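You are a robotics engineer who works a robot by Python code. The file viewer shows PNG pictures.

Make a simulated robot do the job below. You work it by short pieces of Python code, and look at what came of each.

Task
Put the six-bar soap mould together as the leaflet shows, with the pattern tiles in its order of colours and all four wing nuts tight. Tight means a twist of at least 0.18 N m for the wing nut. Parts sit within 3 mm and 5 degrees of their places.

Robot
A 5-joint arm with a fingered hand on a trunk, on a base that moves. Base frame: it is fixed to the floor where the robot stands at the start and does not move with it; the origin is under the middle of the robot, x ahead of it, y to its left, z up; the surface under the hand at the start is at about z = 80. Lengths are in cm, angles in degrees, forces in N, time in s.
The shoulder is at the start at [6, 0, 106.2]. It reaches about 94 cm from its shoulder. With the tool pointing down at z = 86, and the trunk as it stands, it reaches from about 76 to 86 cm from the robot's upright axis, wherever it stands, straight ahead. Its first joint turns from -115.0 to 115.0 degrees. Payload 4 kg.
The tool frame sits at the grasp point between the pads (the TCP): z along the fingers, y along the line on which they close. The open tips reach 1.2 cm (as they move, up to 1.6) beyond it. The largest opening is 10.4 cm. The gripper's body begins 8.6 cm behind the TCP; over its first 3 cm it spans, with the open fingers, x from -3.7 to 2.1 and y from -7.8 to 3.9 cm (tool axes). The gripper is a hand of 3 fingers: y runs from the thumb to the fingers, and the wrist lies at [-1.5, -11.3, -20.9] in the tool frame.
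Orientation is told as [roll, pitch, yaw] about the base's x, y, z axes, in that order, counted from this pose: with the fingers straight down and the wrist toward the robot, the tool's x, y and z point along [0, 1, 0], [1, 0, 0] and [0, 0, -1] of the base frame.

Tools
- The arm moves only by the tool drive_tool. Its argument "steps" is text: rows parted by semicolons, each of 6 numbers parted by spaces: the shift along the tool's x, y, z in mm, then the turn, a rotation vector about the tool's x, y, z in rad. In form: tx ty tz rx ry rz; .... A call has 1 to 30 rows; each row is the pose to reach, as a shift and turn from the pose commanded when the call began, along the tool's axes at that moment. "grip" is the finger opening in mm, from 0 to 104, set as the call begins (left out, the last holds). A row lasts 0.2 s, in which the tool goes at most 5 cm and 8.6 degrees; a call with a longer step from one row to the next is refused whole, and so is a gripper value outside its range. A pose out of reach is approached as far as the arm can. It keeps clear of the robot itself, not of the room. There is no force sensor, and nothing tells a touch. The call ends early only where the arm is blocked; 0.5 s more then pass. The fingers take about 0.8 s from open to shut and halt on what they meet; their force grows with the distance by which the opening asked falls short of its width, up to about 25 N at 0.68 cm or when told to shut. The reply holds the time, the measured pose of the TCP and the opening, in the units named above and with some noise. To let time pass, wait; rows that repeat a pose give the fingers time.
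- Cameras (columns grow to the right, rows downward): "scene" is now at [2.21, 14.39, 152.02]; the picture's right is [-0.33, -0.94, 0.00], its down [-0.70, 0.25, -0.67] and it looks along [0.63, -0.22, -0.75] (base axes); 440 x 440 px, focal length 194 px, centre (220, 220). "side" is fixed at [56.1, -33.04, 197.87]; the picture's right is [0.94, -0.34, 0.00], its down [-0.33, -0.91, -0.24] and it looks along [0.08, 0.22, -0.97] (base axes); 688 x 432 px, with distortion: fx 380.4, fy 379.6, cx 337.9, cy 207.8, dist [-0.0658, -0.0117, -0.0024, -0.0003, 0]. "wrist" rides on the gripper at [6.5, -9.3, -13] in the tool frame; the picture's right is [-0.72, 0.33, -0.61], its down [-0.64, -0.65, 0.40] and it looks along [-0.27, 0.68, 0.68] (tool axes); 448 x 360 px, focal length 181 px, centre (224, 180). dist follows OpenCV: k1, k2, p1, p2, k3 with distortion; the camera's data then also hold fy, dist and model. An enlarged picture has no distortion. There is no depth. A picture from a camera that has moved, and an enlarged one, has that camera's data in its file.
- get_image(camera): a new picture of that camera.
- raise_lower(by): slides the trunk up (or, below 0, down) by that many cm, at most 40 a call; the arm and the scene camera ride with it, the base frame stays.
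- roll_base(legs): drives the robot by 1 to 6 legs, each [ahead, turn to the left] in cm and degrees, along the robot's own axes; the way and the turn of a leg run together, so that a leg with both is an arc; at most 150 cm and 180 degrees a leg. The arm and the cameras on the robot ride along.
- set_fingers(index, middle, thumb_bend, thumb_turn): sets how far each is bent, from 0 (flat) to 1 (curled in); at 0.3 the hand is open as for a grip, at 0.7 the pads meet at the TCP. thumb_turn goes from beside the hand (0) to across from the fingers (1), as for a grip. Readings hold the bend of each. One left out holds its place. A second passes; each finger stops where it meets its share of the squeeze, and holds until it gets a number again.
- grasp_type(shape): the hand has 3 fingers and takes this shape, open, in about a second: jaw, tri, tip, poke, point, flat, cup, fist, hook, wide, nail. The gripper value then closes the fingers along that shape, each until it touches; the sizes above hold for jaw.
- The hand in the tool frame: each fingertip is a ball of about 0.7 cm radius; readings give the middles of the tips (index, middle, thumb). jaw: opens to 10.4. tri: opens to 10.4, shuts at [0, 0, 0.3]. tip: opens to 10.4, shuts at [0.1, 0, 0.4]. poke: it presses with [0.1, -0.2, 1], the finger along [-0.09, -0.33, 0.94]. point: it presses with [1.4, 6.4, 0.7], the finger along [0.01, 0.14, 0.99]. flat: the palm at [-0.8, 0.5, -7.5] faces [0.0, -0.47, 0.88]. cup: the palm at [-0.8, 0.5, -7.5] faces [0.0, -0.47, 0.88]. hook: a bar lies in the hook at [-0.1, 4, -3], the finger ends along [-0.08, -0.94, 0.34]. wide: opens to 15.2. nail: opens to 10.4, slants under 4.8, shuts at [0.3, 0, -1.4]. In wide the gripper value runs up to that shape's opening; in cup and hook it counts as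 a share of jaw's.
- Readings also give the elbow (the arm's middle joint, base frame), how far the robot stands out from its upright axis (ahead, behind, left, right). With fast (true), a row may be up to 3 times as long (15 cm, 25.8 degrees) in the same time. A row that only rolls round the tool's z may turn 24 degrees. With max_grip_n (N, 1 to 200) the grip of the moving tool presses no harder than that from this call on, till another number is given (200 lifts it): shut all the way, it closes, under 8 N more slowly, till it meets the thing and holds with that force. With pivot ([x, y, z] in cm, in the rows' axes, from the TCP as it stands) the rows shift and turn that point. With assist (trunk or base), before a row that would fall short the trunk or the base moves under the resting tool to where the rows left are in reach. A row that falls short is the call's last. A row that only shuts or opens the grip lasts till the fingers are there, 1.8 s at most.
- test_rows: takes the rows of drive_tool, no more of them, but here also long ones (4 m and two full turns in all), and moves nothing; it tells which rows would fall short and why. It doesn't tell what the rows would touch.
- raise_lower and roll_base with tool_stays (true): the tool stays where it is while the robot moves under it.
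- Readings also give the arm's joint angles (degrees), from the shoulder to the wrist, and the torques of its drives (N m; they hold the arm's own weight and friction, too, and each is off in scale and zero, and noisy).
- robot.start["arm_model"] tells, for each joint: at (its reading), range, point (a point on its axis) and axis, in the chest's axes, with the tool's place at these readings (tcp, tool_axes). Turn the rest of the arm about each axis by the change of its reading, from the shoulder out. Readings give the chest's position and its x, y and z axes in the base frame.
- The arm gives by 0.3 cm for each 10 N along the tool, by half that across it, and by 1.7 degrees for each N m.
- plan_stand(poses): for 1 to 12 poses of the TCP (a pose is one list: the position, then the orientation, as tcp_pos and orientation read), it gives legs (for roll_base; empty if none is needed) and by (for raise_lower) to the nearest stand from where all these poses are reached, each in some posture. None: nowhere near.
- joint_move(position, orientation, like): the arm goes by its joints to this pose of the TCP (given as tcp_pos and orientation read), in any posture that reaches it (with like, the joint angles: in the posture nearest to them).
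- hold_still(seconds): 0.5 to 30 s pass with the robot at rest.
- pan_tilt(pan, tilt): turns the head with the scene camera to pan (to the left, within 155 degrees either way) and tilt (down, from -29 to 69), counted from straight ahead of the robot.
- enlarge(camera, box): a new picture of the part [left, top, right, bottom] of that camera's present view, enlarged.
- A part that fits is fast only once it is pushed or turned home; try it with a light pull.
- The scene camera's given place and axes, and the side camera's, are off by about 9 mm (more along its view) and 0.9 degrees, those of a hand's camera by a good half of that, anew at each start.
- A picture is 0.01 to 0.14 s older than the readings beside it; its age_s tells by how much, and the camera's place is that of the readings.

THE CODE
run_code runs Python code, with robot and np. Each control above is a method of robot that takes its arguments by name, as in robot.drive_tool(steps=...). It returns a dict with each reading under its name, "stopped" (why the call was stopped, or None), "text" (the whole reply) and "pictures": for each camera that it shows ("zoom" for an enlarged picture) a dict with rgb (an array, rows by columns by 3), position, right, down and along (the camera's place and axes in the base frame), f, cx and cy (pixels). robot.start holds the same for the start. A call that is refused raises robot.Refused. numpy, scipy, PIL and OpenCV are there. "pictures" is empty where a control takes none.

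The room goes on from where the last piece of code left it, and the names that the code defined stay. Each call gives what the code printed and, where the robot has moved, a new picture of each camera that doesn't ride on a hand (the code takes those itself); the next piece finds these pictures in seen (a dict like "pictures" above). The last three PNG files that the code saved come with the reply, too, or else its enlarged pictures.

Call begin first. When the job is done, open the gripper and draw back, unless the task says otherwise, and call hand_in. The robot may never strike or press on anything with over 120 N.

Request:
begin()

```text
The code runs in /workdir/runs/start0.
time_s: 0.0
tcp_pos: [54.9, 1.99, 106.28]
orientation: [0.4, 0.0, 0.3]
finger_gap: 10.36
shape: jaw
bend: [0.3, 0.3, 0.3, 0.97]
fingertips: [[0.58, 5.77, 0.3], [-1.13, 5.9, 0.41], [0.07, -5.85, 0.26]]
joint angles: [-0.6, 1.0, 0.0, 115.9, 0.0, 26.0, 0.5]
joint torques: [0.06, -8.03, -0.32, -10.04, 0.02, -0.65, -0.02]
elbow: [10.33, -0.02, 140.26]
trunk travel left (down, up): [-57.5, 41.5]
robot x, y, heading: [0.01, 0.04, -0.1]
stands out: [62.6, 28.6, 32.6, 32.6]
chest position: [0.02, -0.05, 106.22]
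chest axes: [[1.0, 0.0, 0.0], [0.0, 1.0, -0.0001], [0.0, 0.0001, 1.0]]
head pan, tilt: [-19.5, 48.3]
at 0 s; pictures: scene, side
```

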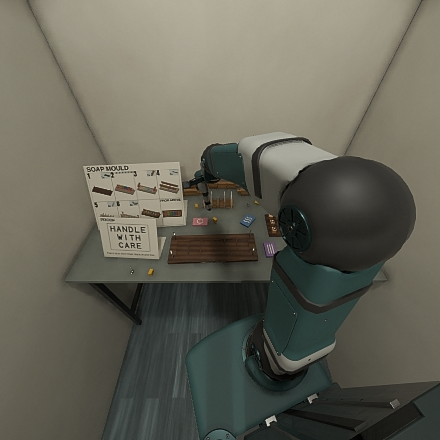

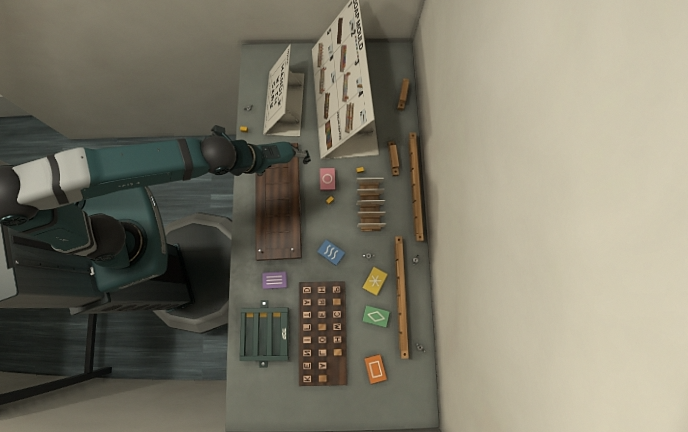

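```python
import time
print(robot.start.keys())
print(robot.start['arm_model'])
r=robot.enlarge(camera='scene', box=[80,155,190,265])
r=robot.enlarge(camera='scene', box=[80,155,140,215])
r=robot.enlarge(camera='scene', box=[130,155,190,215])
print(r['text'])
```

```text
dict_keys(['stopped', 'text', 'time_s', 'tcp_pos', 'orientation', 'finger_gap', 'shape', 'bend', 'fingertips', 'joint angles', 'joint torques', 'elbow', 'trunk travel left (down, up)', 'robot x, y, heading', 'stands out', 'chest position', 'chest axes', 'head pan, tilt', 'pictures', 'arm_model'])
{'at': [-0.57, 1.02, 0.0, 115.95, 0.0, 26.03, 0.47], 'range': [[-112.0, 112.0], [-18.0, 155.0], [0.0, 0.0], [2.0, 147.0], [0.0, 0.0], [-115.0, 115.0], [-172.0, 172.0]], 'point': [[6.0, -0.01, -9.99], [6.0, -0.01, 0.01], [6.18, -0.01, 10.19], [10.34, 0.03, 33.87], [22.15, 0.15, 32.06], [43.64, 0.36, 21.12], [47.85, 0.41, 15.53]], 'axis': [[0.0, 0.0001, -1.0], [-0.01, 1.0, 0.0001], [0.0, 0.0, 0.0], [-0.01, 1.0, 0.0001], [0.0, 0.0, 0.0], [-0.01, 1.0, 0.0001], [0.6018, 0.0061, -0.7986]], 'slides': [False, False, False, False, False, False, False], 'tcp': [54.98, 2.02, 0.21], 'tool_axes': [[-0.0035, 1.0, 0.005], [1.0, 0.0035, 0.0], [0.0, 0.005, -1.0]]}
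7.33 times; it has an f, cx and cy of its own
at 0 s; pictures: 002_zoom.png, 003_zoom.png, 004_zoom.png
```

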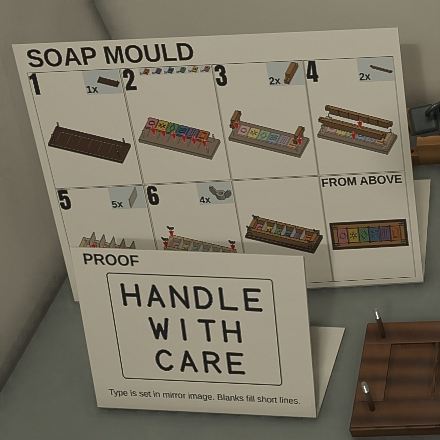

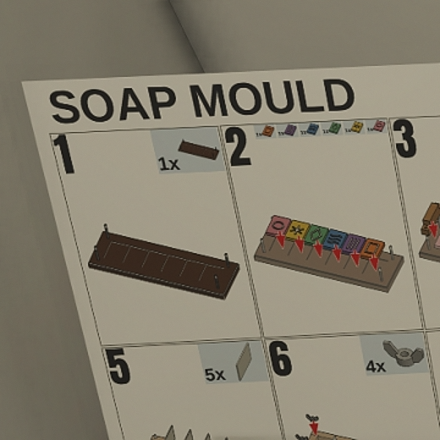

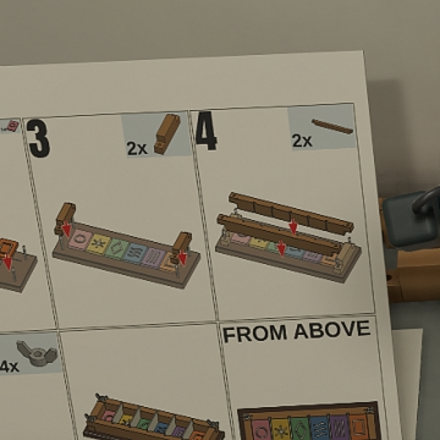

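```python
from PIL import Image
def zoom(cam, box, name=None, scale=1):
    r=robot.enlarge(camera=cam, box=[int(b) for b in box])
    p=r['pictures']['zoom']
    if name:
        im=Image.fromarray(p['rgb'])
        if scale!=1: im=im.resize((int(im.width*scale),int(im.height*scale)),Image.LANCZOS)
        im.save(name)
    return p
p=zoom('scene',[135,195,195,230],'a.png',2)
print({k:v for k,v in p.items() if k!='rgb'}, p['rgb'].shape)
p=zoom('side',[230,120,440,270],'b.png',2)
print({k:v for k,v in p.items() if k!='rgb'}, p['rgb'].shape)
p=zoom('side',[230,250,440,400],'c.png',2)
```

```text
{'position': array([  2.21,  14.39, 152.02]), 'right': array([-3.333e-01, -9.428e-01,  1.000e-04]), 'down': array([-0.7039,  0.2488, -0.6653]), 'along': array([ 0.6272, -0.2218, -0.7466]), 'f': 1421.5, 'cx': 623.3, 'cy': 275.0, 'age_s': 0.04} (440, 440, 3)
{'position': array([ 56.1 , -33.04, 197.87]), 'right': array([ 0.9393, -0.3432,  0.    ]), 'down': array([-0.3334, -0.9125, -0.2372]), 'along': array([ 0.0814,  0.2227, -0.9715]), 'f': 1087.5, 'cx': 352.4, 'cy': 253.0, 'age_s': 0.033} (433, 688, 3)
at 0 s; pictures: a.png, b.png, c.png
```

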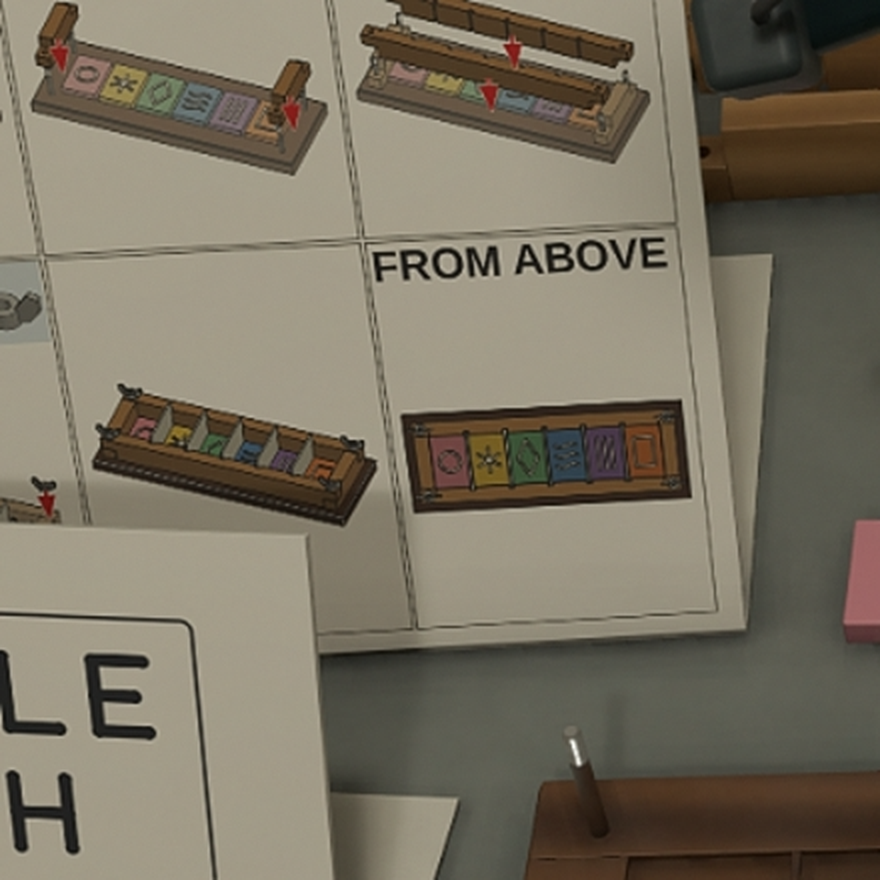

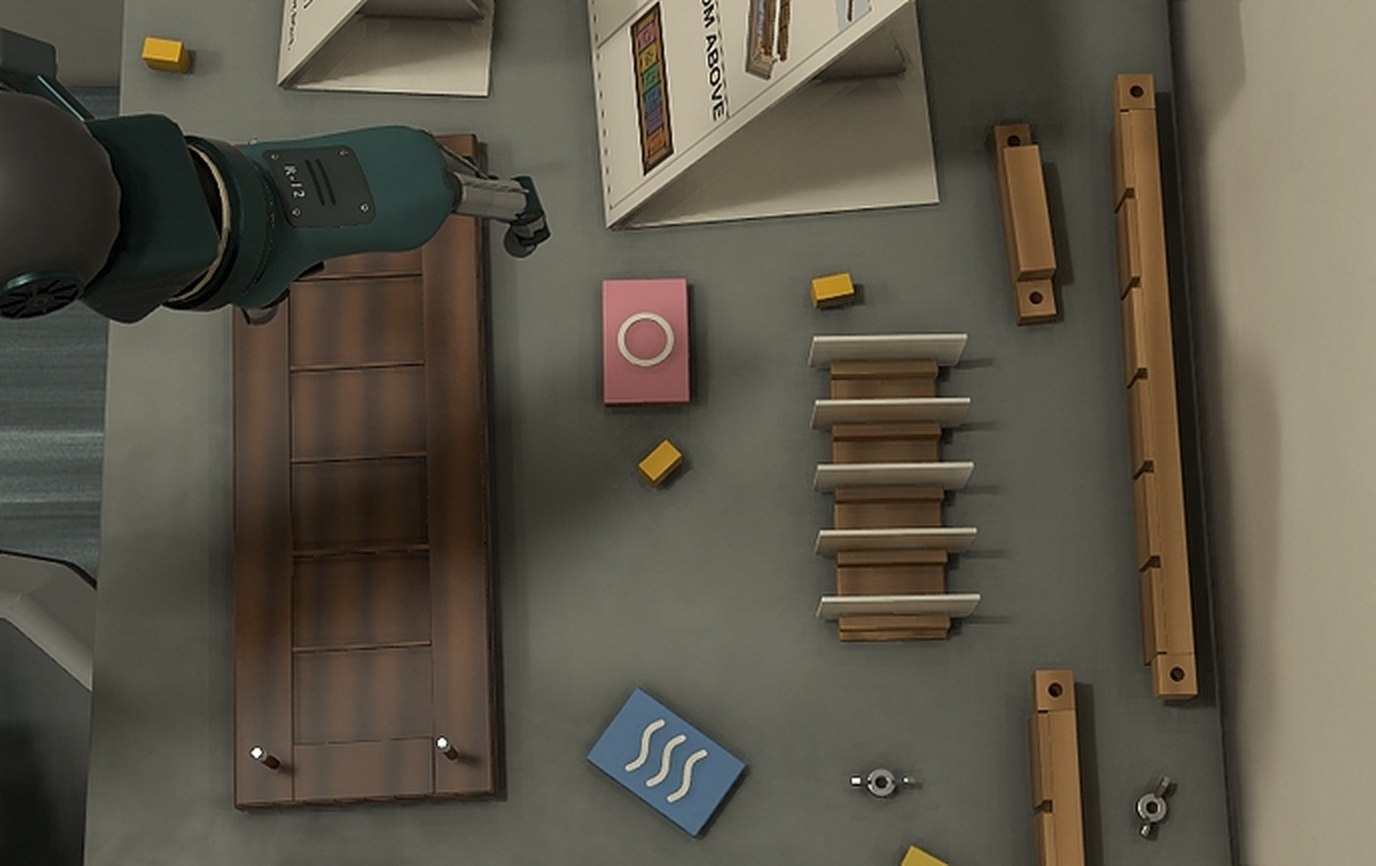

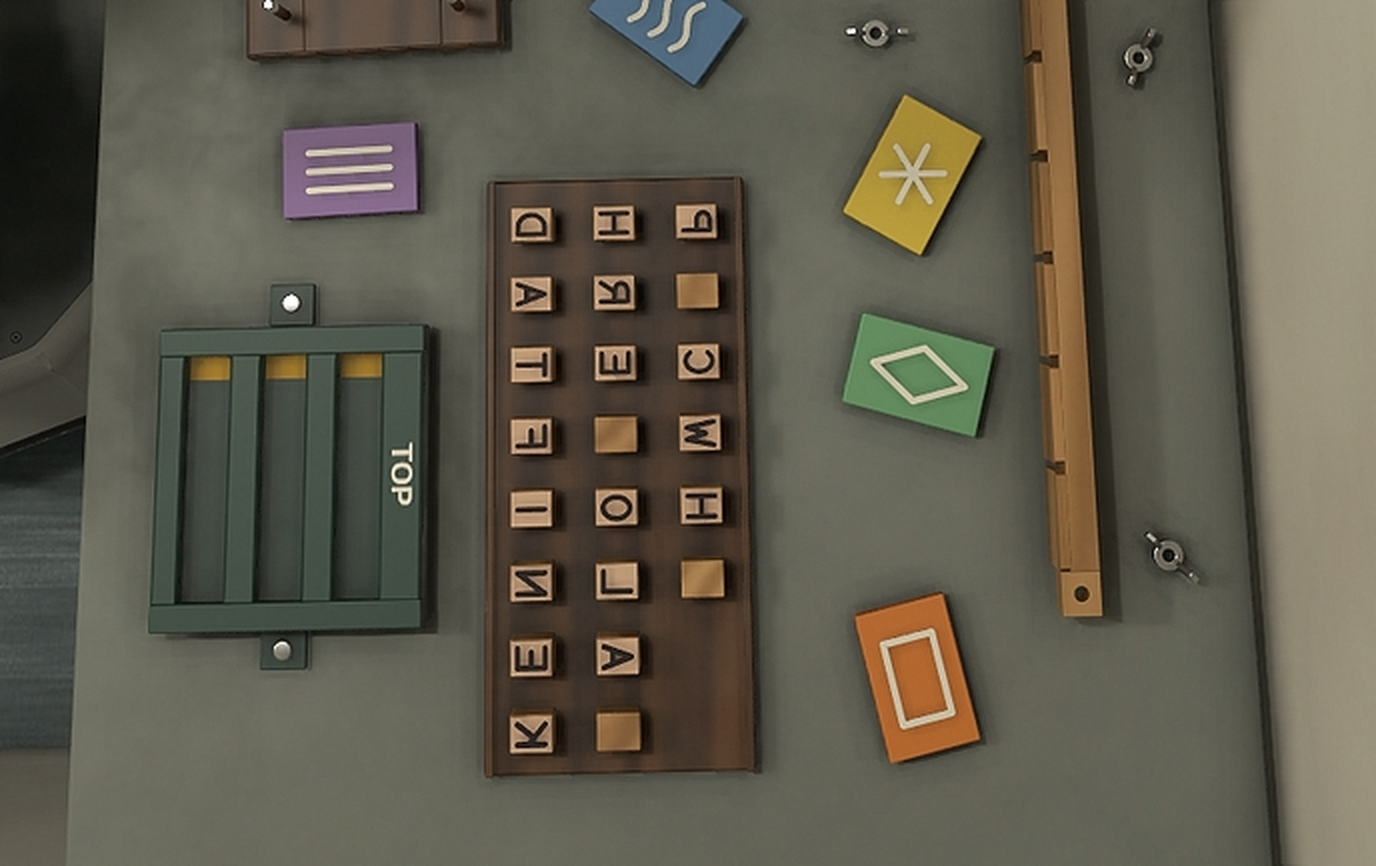

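```python
p=zoom('side',[230,30,440,170],'a.png',2)
p=zoom('side',[380,60,440,190],'b.png',2)
p=zoom('side',[235,90,275,140],'c.png',1)
```

```text
at 0 s; pictures: a.png, b.png, c.png
```

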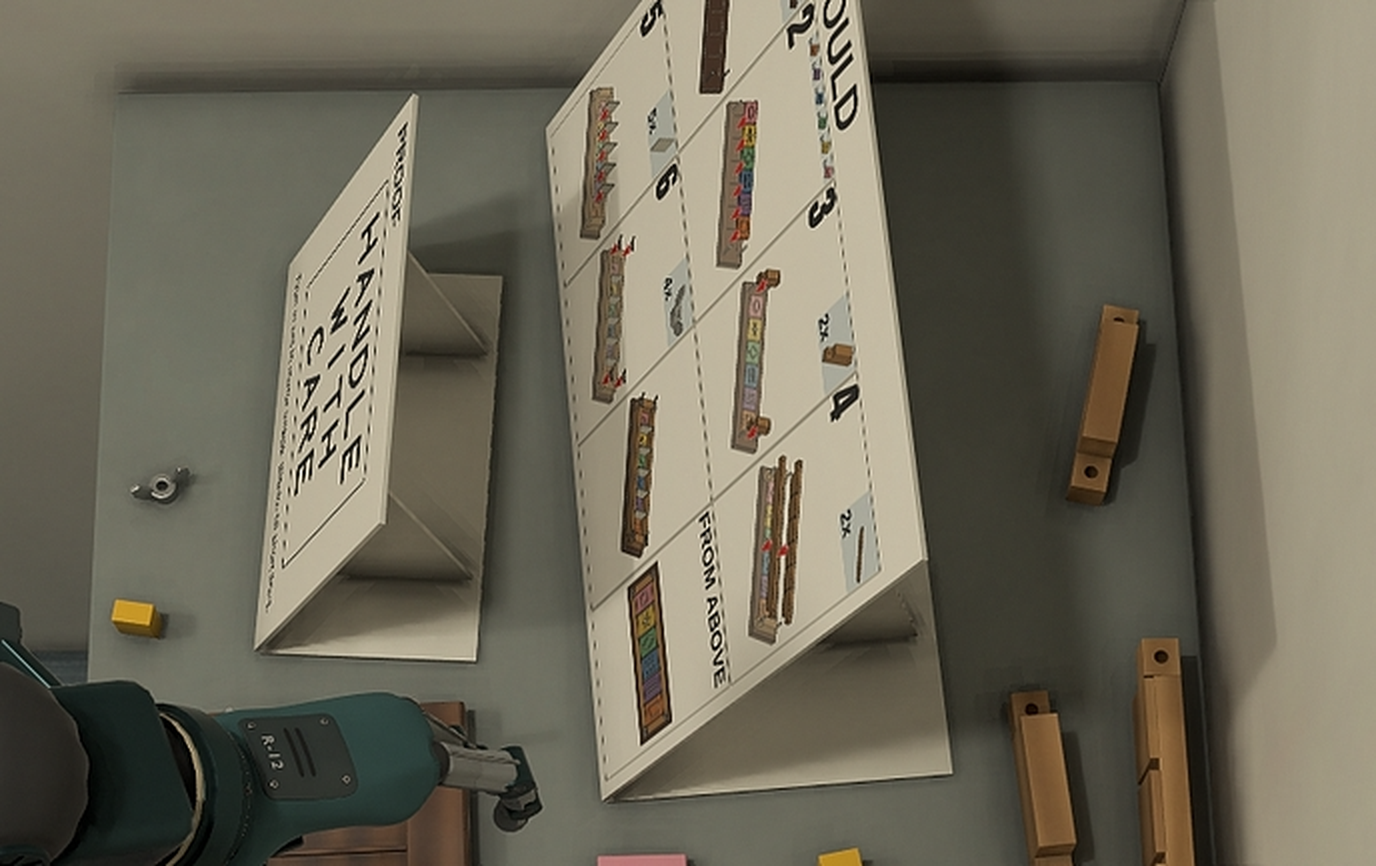

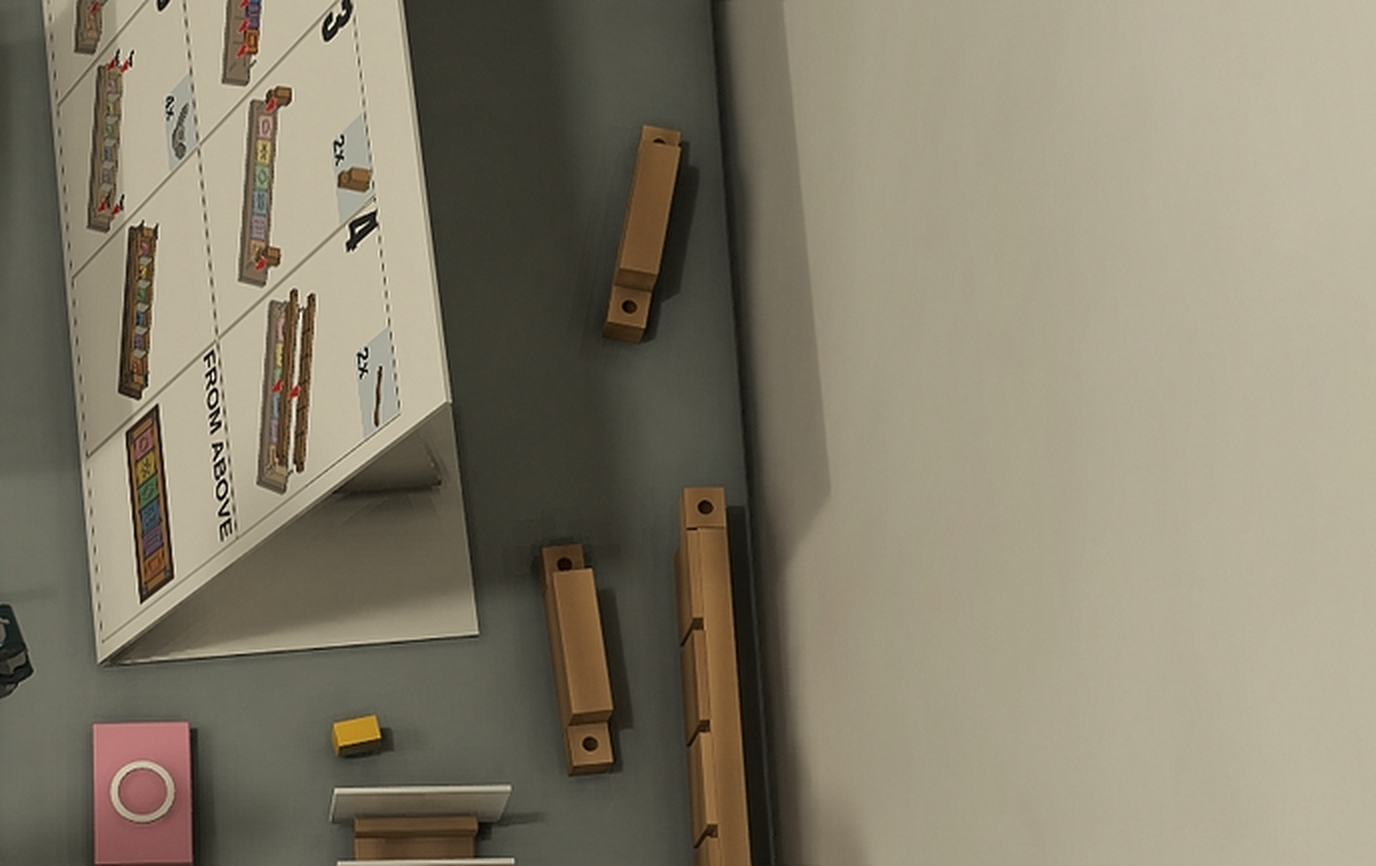

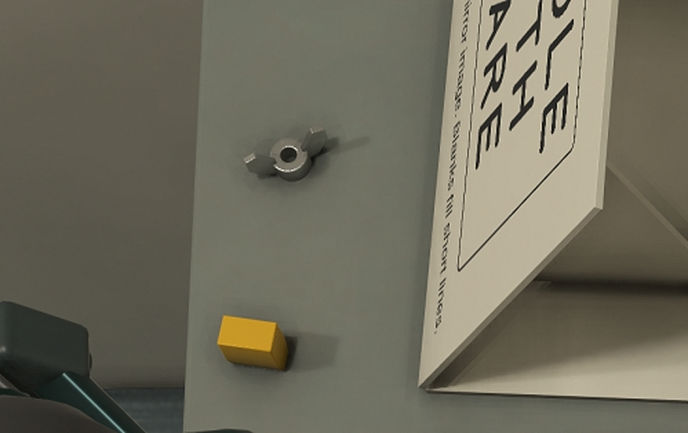

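```python
import cv2
from scipy.spatial.transform import Rotation as Rot
np.set_printoptions(precision=2, suppress=True, linewidth=160)
S0=robot.get_image(camera='side')['pictures']['side']
print({k:v for k,v in S0.items() if k!='rgb'})
def ray(p,uv):
    uv=np.array(uv,float).reshape(-1,2)
    f=p['f']; fy=p.get('fy',f)
    if p.get('dist') is not None:
        K=np.array([[f,0,p['cx']],[0,fy,p['cy']],[0,0,1]])
        n=cv2.undistortPoints(uv.reshape(-1,1,2),K,np.array(p['dist'],float)).reshape(-1,2)
    else:
        n=np.c_[(uv[:,0]-p['cx'])/f,(uv[:,1]-p['cy'])/fy]
    return n[:,:1]*p['right']+n[:,1:]*p['down']+p['along']
def onz(p,uv,z):
    d=ray(p,uv); t=(z-p['position'][2])/d[:,2]
    return p['position']+d*t[:,None]
pts={'tableNL':(240,42),'tableFL':(414,40),'tableNR':(226,428),'tableFR':(440,428),'boardNR':(256,260),'boardFR':(301,258),'boardFL':(297,144),
'pink':(327,179),'blue':(331,252),'purple':(275,280),'yellow':(375,280),'green':(376,316),'orange':(375,369),'endA':(394,158),'endB':(404,94),
'railA0':(413,136),'railA1':(421,238),'railB0':(399,240),'railB1':(405,356),'n1':(248,108),'n2':(368,255),'n3':(416,259),'n4':(420,348),'div0':(371,179),'div4':(371,223),'bin':(190,270)}
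for k,v in pts.items(): print(k,onz(S0,v,81)[0])
w=robot.get_image(camera='wrist')['pictures']['wrist']
print({k:v for k,v in w.items() if k!='rgb'})
Image.fromarray(w['rgb']).resize((896,720),Image.LANCZOS).save('a.png')
```

```text
{'position': array([ 56.1 , -33.04, 197.87]), 'right': array([ 0.94, -0.34,  0.  ]), 'down': array([-0.33, -0.91, -0.24]), 'along': array([ 0.08,  0.22, -0.97]), 'f': 380.4, 'cx': 337.9, 'cy': 207.8, 'fy': 379.6, 'dist': array([-0.07, -0.01, -0.  , -0.  ,  0.  ]), 'model': 'radial', 'age_s': 0.033}
tableNL [53.89 63.66 81.  ]
tableFL [113.04  42.84  81.  ]
tableNR [ 13.56 -56.36  81.  ]
tableFR [ 70.99 -77.28  81.  ]
boardNR [ 36.56 -13.18  81.  ]
boardFR [ 49.79 -17.3   81.  ]
boardFL [60.66 18.8  81.  ]
pink [65.88  3.95 81.  ]
blue [ 59.08 -18.71  81.  ]
purple [ 40.18 -20.96  81.  ]
yellow [ 68.71 -31.35  81.  ]
green [ 65.14 -41.39  81.  ]
orange [ 59.42 -55.39  81.  ]
endA [88.91  3.23 81.  ]
endB [101.07  23.81  81.  ]
railA0 [97.84  8.31 81.  ]
railA1 [ 86.87 -24.26  81.  ]
railB0 [ 80.18 -22.46  81.  ]
railB1 [ 68.97 -55.07  81.  ]
n1 [49.16 37.14 81.  ]
n2 [ 69.45 -23.5   81.  ]
n3 [ 82.88 -29.77  81.  ]
n4 [ 73.96 -54.53  81.  ]
div0 [79.2  -0.92 81.  ]
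div4 [ 73.95 -14.43  81.  ]
bin [16.33 -9.23 81.  ]
{'position': array([ 45.55,   8.44, 119.31]), 'right': array([ 0.33, -0.72,  0.61]), 'down': array([-0.65, -0.64, -0.41]), 'along': array([ 0.68, -0.26, -0.68]), 'f': 181.4, 'cx': 224.0, 'cy': 180.0, 'age_s': 0.035}
at 0 s; pictures: a.png
```

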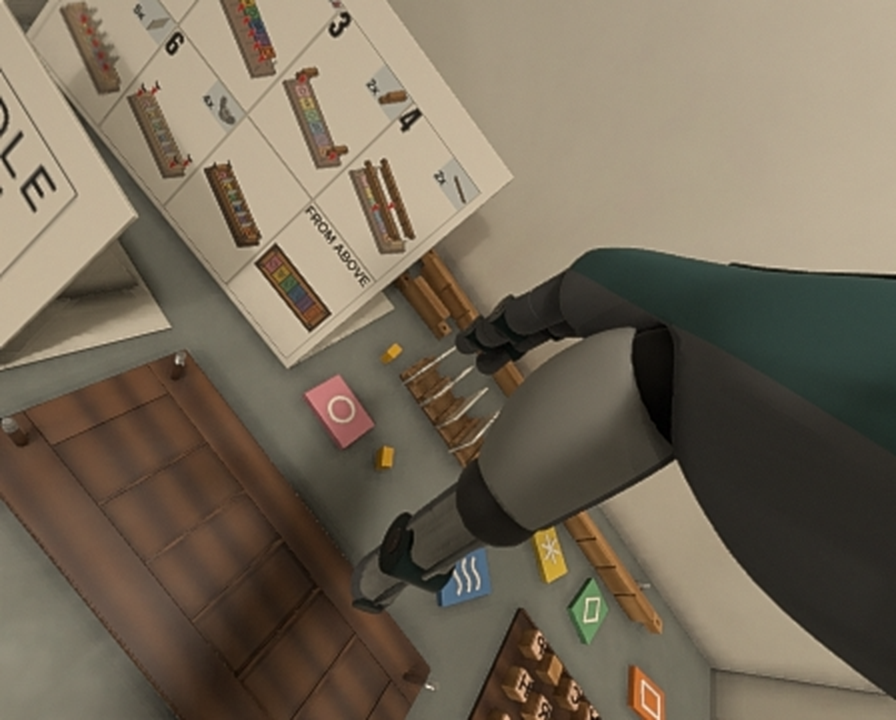

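```python
p=zoom('wrist',[10,0,130,100],'a.png',2)
p=zoom('wrist',[90,70,200,175],'b.png',2)
p=zoom('wrist',[0,160,220,360],'c.png',2)
```

```text
at 0 s; pictures: a.png, b.png, c.png
```

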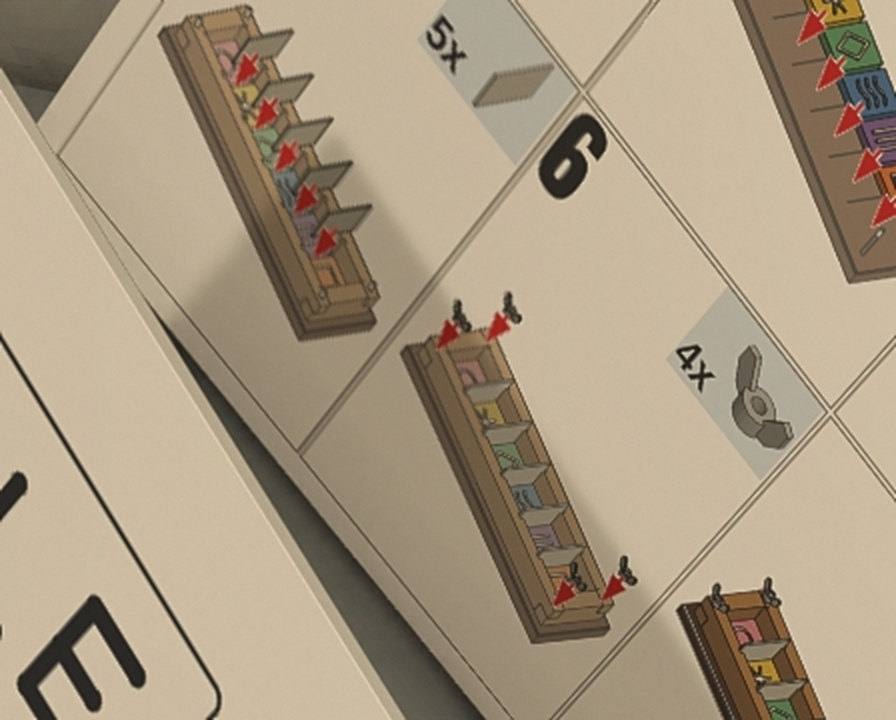

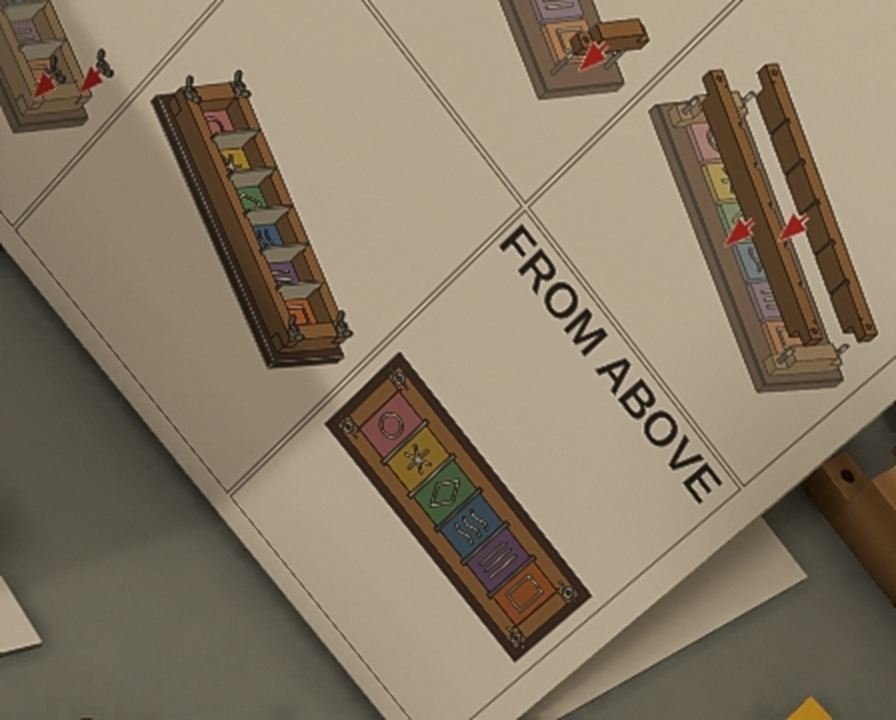

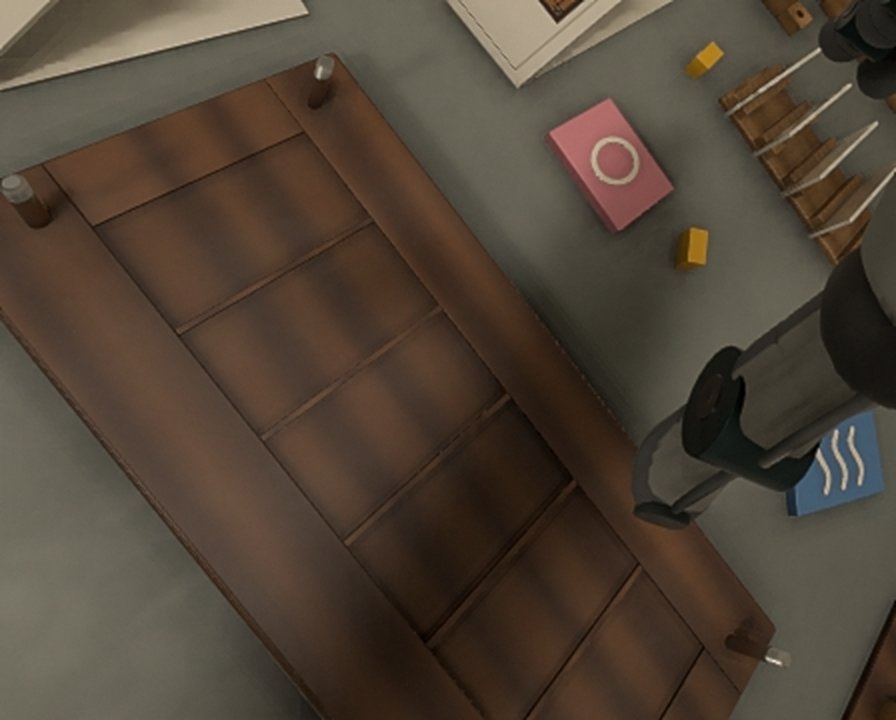

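```python
ims=[]
LOOK={}
for pan,tilt in [(60,50),(140,50),(-150,50),(-90,50)]:
    r=robot.pan_tilt(pan=pan,tilt=tilt)
    p=robot.get_image(camera='scene')['pictures']['scene']; LOOK[pan]=p
    ims.append(p['rgb']); print(pan,p['position'])
Image.fromarray(np.vstack([np.hstack(ims[:2]),np.hstack(ims[2:])])).save('a.png')
r=robot.pan_tilt(pan=-19.5,tilt=48.3)
```

```text
60 [ -1.73  24.67 151.76]
140 [-12.52  22.77 151.76]
-150 [-13.38  13.03 151.77]
-90 [ -6.01   8.77 151.77]
at 12 s; pictures: scene, side, a.png
```

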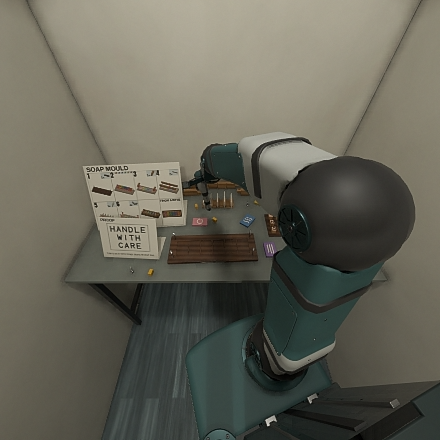

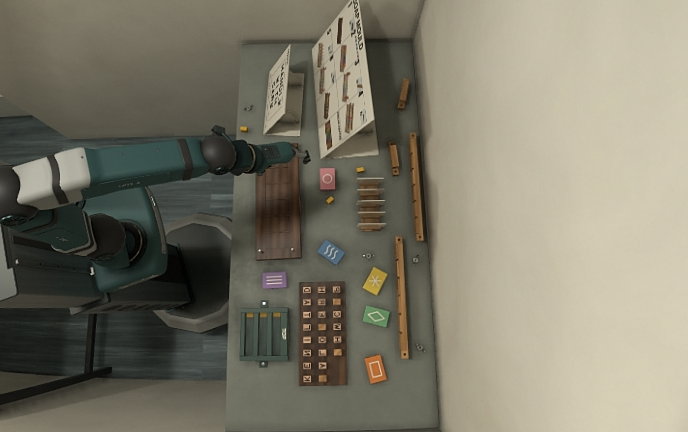

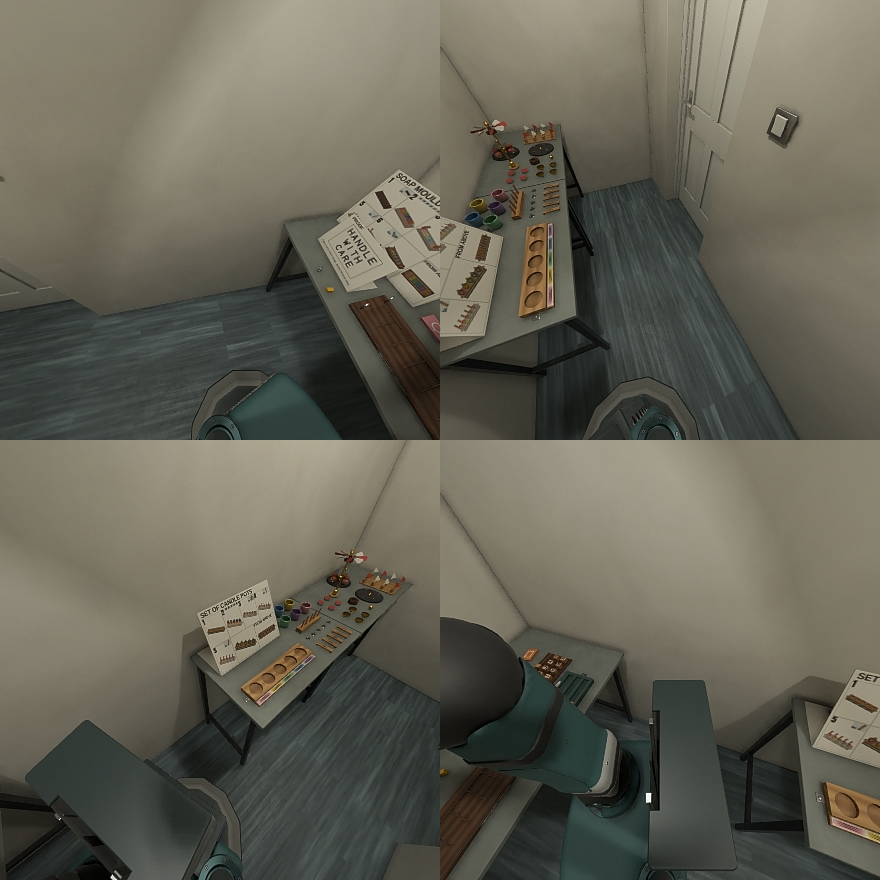

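```python
TH=np.radians(-19.3)
Rt=np.array([[np.cos(TH),-np.sin(TH),0],[np.sin(TH),np.cos(TH),0],[0,0,1]])
def toT(p): return np.asarray(p)@Rt
def frT(p): return np.asarray(p)@Rt.T
for k,v in pts.items(): print(k,toT(onz(S0,v,81)[0]))
print('left wall floor',toT(onz(LOOK[60],[(100,315),(265,285)],0)))
print('140 wall floor',toT(onz(LOOK[140],[(260,257),(360,438),(215,180),(140,195)],0)))
print('140 table2',toT(onz(LOOK[140],[(137,314),(0,365),(122,123)],80)))
print('140 table2 foot',toT(onz(LOOK[140],[(168,348),(105,372)],0)))
print('-150 table2',toT(onz(LOOK[-150],[(262,285),(190,215),(412,143)],80)))
print('-90 table2',toT(onz(LOOK[-90],[(352,259),(366,412)],80)), 'table1',toT(onz(LOOK[-90],[(186,211),(88,187)],80)))
print('-90 floor',toT(onz(LOOK[-90],[(193,281),(297,388),(310,318)],0)))
print(robot.start['text'])
```

```text
tableNL [29.82 77.89 81.  ]
tableFL [92.52 77.8  81.  ]
tableNR [ 31.42 -48.71  81.  ]
tableFR [ 92.54 -49.48  81.  ]
boardNR [38.86 -0.35 81.  ]
boardFR [52.71  0.13 81.  ]
boardFL [51.04 37.79 81.  ]
pink [60.87 25.5  81.  ]
blue [61.94  1.87 81.  ]
purple [44.85 -6.5  81.  ]
yellow [75.21 -6.88 81.  ]
green [ 75.16 -17.53  81.  ]
orange [ 74.39 -32.63  81.  ]
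endA [82.85 32.44 81.  ]
endB [87.52 55.88 81.  ]
railA0 [89.6  40.18 81.  ]
railA1 [90.01  5.81 81.  ]
railB0 [83.1  5.3 81. ]
railB1 [ 83.3  -29.18  81.  ]
n1 [34.12 51.3  81.  ]
n2 [73.31  0.78 81.  ]
n3 [88.06 -0.71 81.  ]
n4 [ 87.83 -27.02  81.  ]
div0 [75.05 25.31 81.  ]
div4 [74.56 10.82 81.  ]
bin [18.46 -3.31 81.  ]
left wall floor [[-88.18  75.71   0.  ]
 [ 36.59  74.55   0.  ]]
140 wall floor [[ -86.12   80.29    0.  ]
 [  27.62   78.28    0.  ]
 [-200.93   79.46    0.  ]
 [-205.83  -10.11    0.  ]]
140 table2 [[ -46.31   -2.93   80.  ]
 [ -46.2   -42.34   80.  ]
 [-203.17   -0.36   80.  ]]
140 table2 foot [[-47.73  -8.48   0.  ]
 [-49.1  -47.21   0.  ]]
-150 table2 [[ -47.36   -3.21   80.  ]
 [ -47.08  -49.94   80.  ]
 [-209.41   -2.33   80.  ]]
-90 table2 [[-47.23 -48.71  80.  ]
 [-46.91  -0.82  80.  ]] table1 [[ 29.37 -50.57  80.  ]
 [ 89.61 -49.05  80.  ]]
-90 floor [[ 32.79 -46.03   0.  ]
 [-52.39  -6.47   0.  ]
 [-57.86 -48.59   0.  ]]
time_s: 0.0
tcp_pos: [54.9, 1.99, 106.28]
orientation: [0.4, 0.0, 0.3]
finger_gap: 10.36
shape: jaw
bend: [0.3, 0.3, 0.3, 0.97]
fingertips: [[0.58, 5.77, 0.3], [-1.13, 5.9, 0.41], [0.07, -5.85, 0.26]]
joint angles: [-0.6, 1.0, 0.0, 115.9, 0.0, 26.0, 0.5]
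joint torques: [0.06, -8.03, -0.32, -10.04, 0.02, -0.65, -0.02]
elbow: [10.33, -0.02, 140.26]
trunk travel left (down, up): [-57.5, 41.5]
robot x, y, heading: [0.01, 0.04, -0.1]
stands out: [62.6, 28.6, 32.6, 32.6]
chest position: [0.02, -0.05, 106.22]
chest axes: [[1.0, 0.0, 0.0], [0.0, 1.0, -0.0001], [0.0, 0.0001, 1.0]]
head pan, tilt: [-19.5, 48.3]
at 12 s; pictures: none, as the robot has not moved
```

```python
R=[]
for i in range(6):
    r=robot.hold_still(seconds=0.5); R.append(r)
    print(r['tcp_pos'],r['orientation'],r['joint angles'],r['robot x, y, heading'],r['chest position'],r['joint torques'])
FT={}
for b in [0,0.1,0.2,0.3,0.4,0.5,0.6,0.7,0.8,0.9,1.0]:
    r=robot.set_fingers(index=b,middle=b,thumb_bend=0.1,thumb_turn=0.97)
    print('f',b,r['bend'],r['fingertips'])
r=robot.set_fingers(index=0.1,middle=0.1)
for b in [0,0.1,0.2,0.3,0.4,0.5,0.6,0.7,0.8,0.9,1.0]:
    r=robot.set_fingers(thumb_bend=b)
    print('t',b,r['bend'],r['fingertips'][2])
for tt in [1,0.8,0.6,0.4,0.2,0]:
  for b in [0.3,0.7]:
    r=robot.set_fingers(thumb_bend=b,thumb_turn=tt)
    print('tt',tt,b,r['bend'],r['fingertips'][2])
r=robot.grasp_type(shape='jaw')
print(r['text'])
```

```text
[54.9, 1.99, 106.28] [0.4, 0.0, 0.3] [-0.6, 1.0, 0.0, 115.9, 0.0, 26.0, 0.5] [0.01, 0.04, -0.1] [0.02, -0.05, 106.22] [0.11, -7.98, -0.25, -10.04, 0.01, -0.64, 0.0]
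[54.9, 1.99, 106.28] [0.4, 0.0, 0.3] [-0.6, 1.0, 0.0, 115.9, 0.0, 26.0, 0.5] [0.01, 0.04, -0.1] [0.02, -0.05, 106.22] [0.05, -7.91, -0.16, -10.21, 0.01, -0.63, -0.03]
[54.9, 1.99, 106.28] [0.4, 0.0, 0.3] [-0.6, 1.0, 0.0, 115.9, 0.0, 26.0, 0.5] [0.01, 0.04, -0.1] [0.02, -0.05, 106.22] [0.11, -7.93, -0.26, -10.07, 0.0, -0.66, 0.0]
[54.9, 1.99, 106.28] [0.4, 0.0, 0.3] [-0.6, 1.0, 0.0, 115.9, 0.0, 26.0, 0.5] [0.01, 0.04, -0.1] [0.02, -0.05, 106.22] [0.12, -8.0, -0.27, -10.07, 0.02, -0.64, -0.02]
[54.9, 1.99, 106.28] [0.4, 0.0, 0.3] [-0.6, 1.0, 0.0, 115.9, 0.0, 26.0, 0.5] [0.01, 0.04, -0.1] [0.02, -0.05, 106.22] [0.04, -7.96, -0.27, -10.02, 0.03, -0.68, -0.02]
[54.9, 1.99, 106.28] [0.4, 0.0, 0.3] [-0.6, 1.0, 0.0, 115.9, 0.0, 26.0, 0.5] [0.01, 0.04, -0.1] [0.02, -0.05, 106.22] [0.21, -7.94, -0.3, -10.08, -0.01, -0.64, -0.03]
f 0 [0.17, 0.06, 0.1, 0.94] [[0.95, 7.58, -0.67], [-1.05, 9.9, -1.33], [0.56, -7.62, -0.46]]
f 0.1 [0.1, 0.1, 0.12, 0.94] [[0.87, 8.37, -1.22], [-1.1, 9.17, -0.76], [0.56, -7.62, -0.46]]
f 0.2 [0.22, 0.2, 0.08, 0.93] [[0.78, 6.89, -0.25], [-1.24, 7.56, -0.03], [0.62, -7.54, -0.46]]
f 0.3 [0.31, 0.3, 0.07, 0.93] [[0.5, 5.75, 0.39], [-1.11, 5.84, 0.33], [0.62, -7.54, -0.46]]
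f 0.4 [0.32, 0.4, 0.08, 0.94] [[0.59, 5.64, 0.36], [-1.19, 4.56, 0.48], [0.66, -7.67, -0.54]]
f 0.5 [0.45, 0.5, 0.07, 0.93] [[0.58, 3.9, 0.42], [-1.07, 3.41, 0.34], [0.56, -7.52, -0.52]]
f 0.6 [0.6, 0.6, 0.07, 0.93] [[0.63, 2.06, 0.4], [-1.13, 2.09, 0.36], [0.56, -7.52, -0.52]]
f 0.7 [0.7, 0.7, 0.07, 0.93] [[0.69, 0.7, 0.39], [-1.11, 0.68, 0.34], [0.56, -7.52, -0.52]]
f 0.8 [0.77, 0.8, 0.07, 0.94] [[0.44, -0.69, -0.69], [-1.03, -0.99, -1.51], [0.61, -7.65, -0.5]]
f 0.9 [0.85, 0.9, 0.07, 0.94] [[0.5, -1.72, -2.54], [-1.05, -1.46, -3.73], [0.61, -7.65, -0.5]]
f 1.0 [0.93, 1.0, 0.07, 0.94] [[0.37, -1.45, -4.63], [-1.01, -0.86, -5.71], [0.61, -7.65, -0.5]]
t 0 [0.34, 0.34, 0.0, 0.94] [0.74, -7.88, -0.81]
t 0.1 [0.16, 0.18, 0.05, 0.94] [0.6, -7.56, -0.5]
t 0.2 [0.11, 0.1, 0.21, 0.97] [0.52, -6.86, -0.25]
t 0.3 [0.11, 0.1, 0.32, 0.99] [0.44, -5.98, 0.09]
t 0.4 [0.11, 0.1, 0.33, 1.0] [0.54, -5.49, 0.21]
t 0.5 [0.11, 0.1, 0.33, 1.0] [0.52, -4.98, 0.3]
t 0.6 [0.11, 0.1, 0.33, 1.0] [0.35, -4.01, 0.5]
t 0.7 [0.11, 0.1, 0.33, 1.0] [0.19, -2.35, 0.66]
t 0.8 [0.11, 0.1, 0.85, 1.0] [0.28, -1.05, 0.5]
t 0.9 [0.11, 0.1, 0.94, 0.77] [1.01, 1.67, -0.89]
t 1.0 [0.11, 0.1, 1.0, 0.53] [2.53, 2.41, -1.76]
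tt 1 0.3 [0.11, 0.1, 0.32, 0.6] [5.16, -3.14, -0.41]
tt 1 0.7 [0.11, 0.1, 0.78, 1.0] [0.11, -2.34, 0.58]
tt 0.8 0.3 [0.11, 0.1, 0.33, 0.83] [2.47, -6.05, 0.01]
tt 0.8 0.7 [0.11, 0.1, 0.33, 0.83] [2.51, -2.53, 0.5]
tt 0.6 0.3 [0.11, 0.1, 0.22, 0.65] [5.46, -5.93, -1.14]
tt 0.6 0.7 [0.11, 0.1, 0.33, 0.58] [5.2, -2.18, -0.38]
tt 0.4 0.3 [0.11, 0.1, 0.32, 0.41] [8.23, -5.16, -3.13]
tt 0.4 0.7 [0.11, 0.1, 0.35, 0.38] [7.38, -1.6, -1.98]
tt 0.2 0.3 [0.11, 0.1, 0.35, 0.21] [9.89, -4.11, -5.46]
tt 0.2 0.7 [0.11, 0.1, 0.4, 0.23] [8.49, 0.29, -3.83]
tt 0 0.3 [0.11, 0.1, 0.29, 0.02] [10.81, -2.87, -7.8]
tt 0 0.7 [0.11, 0.1, 0.77, 0.15] [9.17, 1.37, -6.12]
time_s: 55.5
tcp_pos: [54.9, 2.0, 106.28]
orientation: [0.4, 0.0, 0.3]
finger_gap: 9.6
shape: jaw
bend: [0.31, 0.3, 0.34, 0.94]
fingertips: [[0.53, 5.82, 0.35], [-1.04, 6.01, 0.41], [0.63, -5.8, 0.18]]
joint angles: [-0.6, 1.0, 0.0, 116.0, 0.0, 26.0, 0.5]
joint torques: [0.09, -8.0, -0.24, -10.34, 0.03, -0.63, 0.01]
elbow: [10.33, -0.02, 140.26]
trunk travel left (down, up): [-57.5, 41.5]
robot x, y, heading: [0.01, 0.04, -0.1]
stands out: [62.6, 28.6, 32.6, 32.6]
chest position: [0.02, -0.05, 106.22]
chest axes: [[1.0, 0.0, 0.0], [0.0, 1.0, -0.0001], [0.0, 0.0001, 1.0]]
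head pan, tilt: [-19.5, 48.3]
at 56 s; pictures: scene, side
```

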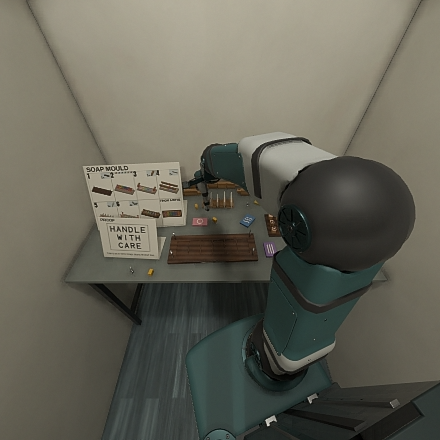

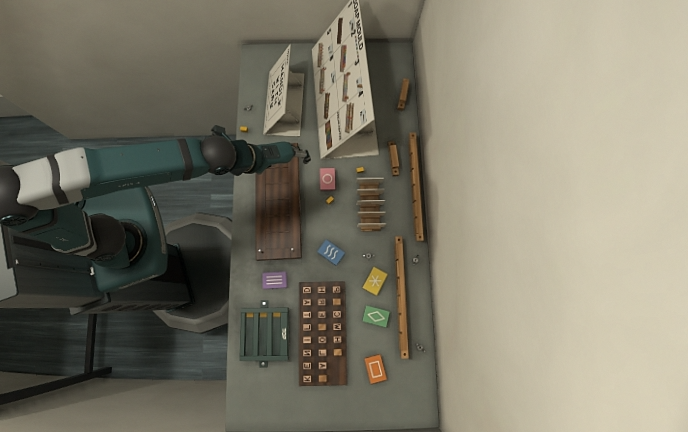

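```python
lib = r'''
import numpy as np, cv2, pickle
from PIL import Image, ImageDraw
from scipy.spatial.transform import Rotation as Rot
from scipy.optimize import least_squares
R0=np.array([[0,1,0],[1,0,0],[0,0,-1.]]).T
def ori2R(o): return Rot.from_euler('xyz',o,degrees=True).as_matrix()@R0
def R2ori(R): return Rot.from_matrix(R@R0.T).as_euler('xyz',degrees=True)
def rz(a):
    a=np.radians(a);c,s=np.cos(a),np.sin(a);return np.array([[c,-s,0],[s,c,0],[0,0,1]])
def ry(a):
    a=np.radians(a);c,s=np.cos(a),np.sin(a);return np.array([[c,0,s],[0,1,0],[-s,0,c]])
def rx(a):
    a=np.radians(a);c,s=np.cos(a),np.sin(a);return np.array([[1,0,0],[0,c,-s],[0,s,c]])
AM=robot.start['arm_model']
JI=[0,1,3,5,6]
_at=np.array(AM['at'])[JI]; _pt=np.array(AM['point'])[JI]; _ax=np.array(AM['axis'])[JI]; _ax/=np.linalg.norm(_ax,axis=1)[:,None]
QR=np.array(AM['range'])[JI]
_tcp=np.array(AM['tcp']); _u,_s,_v=np.linalg.svd(np.array(AM['tool_axes']).T); _R=_u@_v
def fk_local(q,full=False):
    R=np.eye(3);t=np.zeros(3);P=[]
    for i in range(5):
        P.append(R@_pt[i]+t)
        Ri=Rot.from_rotvec(_ax[i]*np.radians(q[i]-_at[i])).as_matrix()
        t=t+R@(_pt[i]-Ri@_pt[i]);R=R@Ri
    if full: return R@_tcp+t,R@_R,np.array(P)
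    return R@_tcp+t,R@_R
def chest(r): return np.array(r['chest position']),np.array(r['chest axes']).T
def fk(q,ch,full=False):
    o=fk_local(q,full)
    if full: return ch[0]+ch[1]@o[0],ch[1]@o[1],ch[0]+o[2]@ch[1].T
    return ch[0]+ch[1]@o[0],ch[1]@o[1]
def qof(r): return np.array(r['joint angles'])[JI]
def q7(q): return [float(q[0]),float(q[1]),0.,float(q[2]),0.,float(q[3]),float(q[4])]
'''
open('lib1.py','w').write(lib); exec(lib)
r=robot.hold_still(seconds=0.5)
p,Rm=fk(qof(r),chest(r)); print(p,R2ori(Rm))
# roll axis in tool frame
print(_R.T@_ax[4], _R.T@(_pt[3]-_tcp))
print(robot.test_rows(steps='0 0 100 0 0 0; 0 0 200 0 0 0; 0 -100 200 0 0 0; 0 -200 200 0 0 0')['text'])
print(robot.test_rows(steps='0 0 0 0 0 0.02; 0 0 0 0 0 0.05; 0 0 0 0 0 0.1; 0 0 0 0 0 0.2')['text'])
r=robot.raise_lower(by=15)
print(r['text'])
```

```text
[ 55.04   2.   106.49] [ 0.3  -0.1   0.21]
[0.  0.6 0.8] [ -1.52 -11.35 -20.92]
would fall short: row 4 (row 4: joint 3 at its end (1 is at the shoulder); short by 9.4 cm and 0.0 degrees; the last pose is in reach with the trunk moved by 25.0 cm; with assist the robot looks for a place from which the rows are in reach)
fingertips at the last pose, as now bent (base frame): [[40.8, 2.7, 86.1], [41.0, 1.0, 86.0], [29.0, 2.1, 86.2]]
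would fall short: row 3, 4 (row 3: the arm can't take that pose from this posture; short by 0.2 cm and 4.0 degrees; no clear posture reaches the last pose from here; it does with the tool turned by [8.0, -12.0, 0.0] degrees about the base axes; with assist the robot looks for a place from which the rows are in reach)
fingertips at the last pose, as now bent (base frame): [[60.8, 1.5, 106.1], [60.7, -0.2, 106.0], [49.1, 3.3, 106.2]]
time_s: 58.7
tcp_pos: [54.91, 2.12, 121.25]
orientation: [0.4, 0.0, 0.3]
finger_gap: 10.15
shape: jaw
bend: [0.31, 0.3, 0.3, 0.97]
fingertips: [[0.51, 5.84, 0.22], [-1.04, 6.01, 0.41], [0.16, -6.04, 0.27]]
joint angles: [-0.6, 1.1, 0.0, 116.1, 0.0, 25.9, 0.5]
joint torques: [0.09, -8.39, -0.27, -10.33, 0.02, -0.57, -0.03]
elbow: [10.61, -0.04, 154.87]
trunk travel left (down, up): [-72.5, 26.5]
robot x, y, heading: [0.01, 0.04, -0.1]
stands out: [62.6, 28.6, 32.6, 32.6]
chest position: [-0.02, -0.03, 121.22]
chest axes: [[1.0, 0.0, 0.0], [0.0, 1.0, -0.0002], [0.0, 0.0002, 1.0]]
head pan, tilt: [-19.5, 48.3]
at 59 s; pictures: scene, side
```

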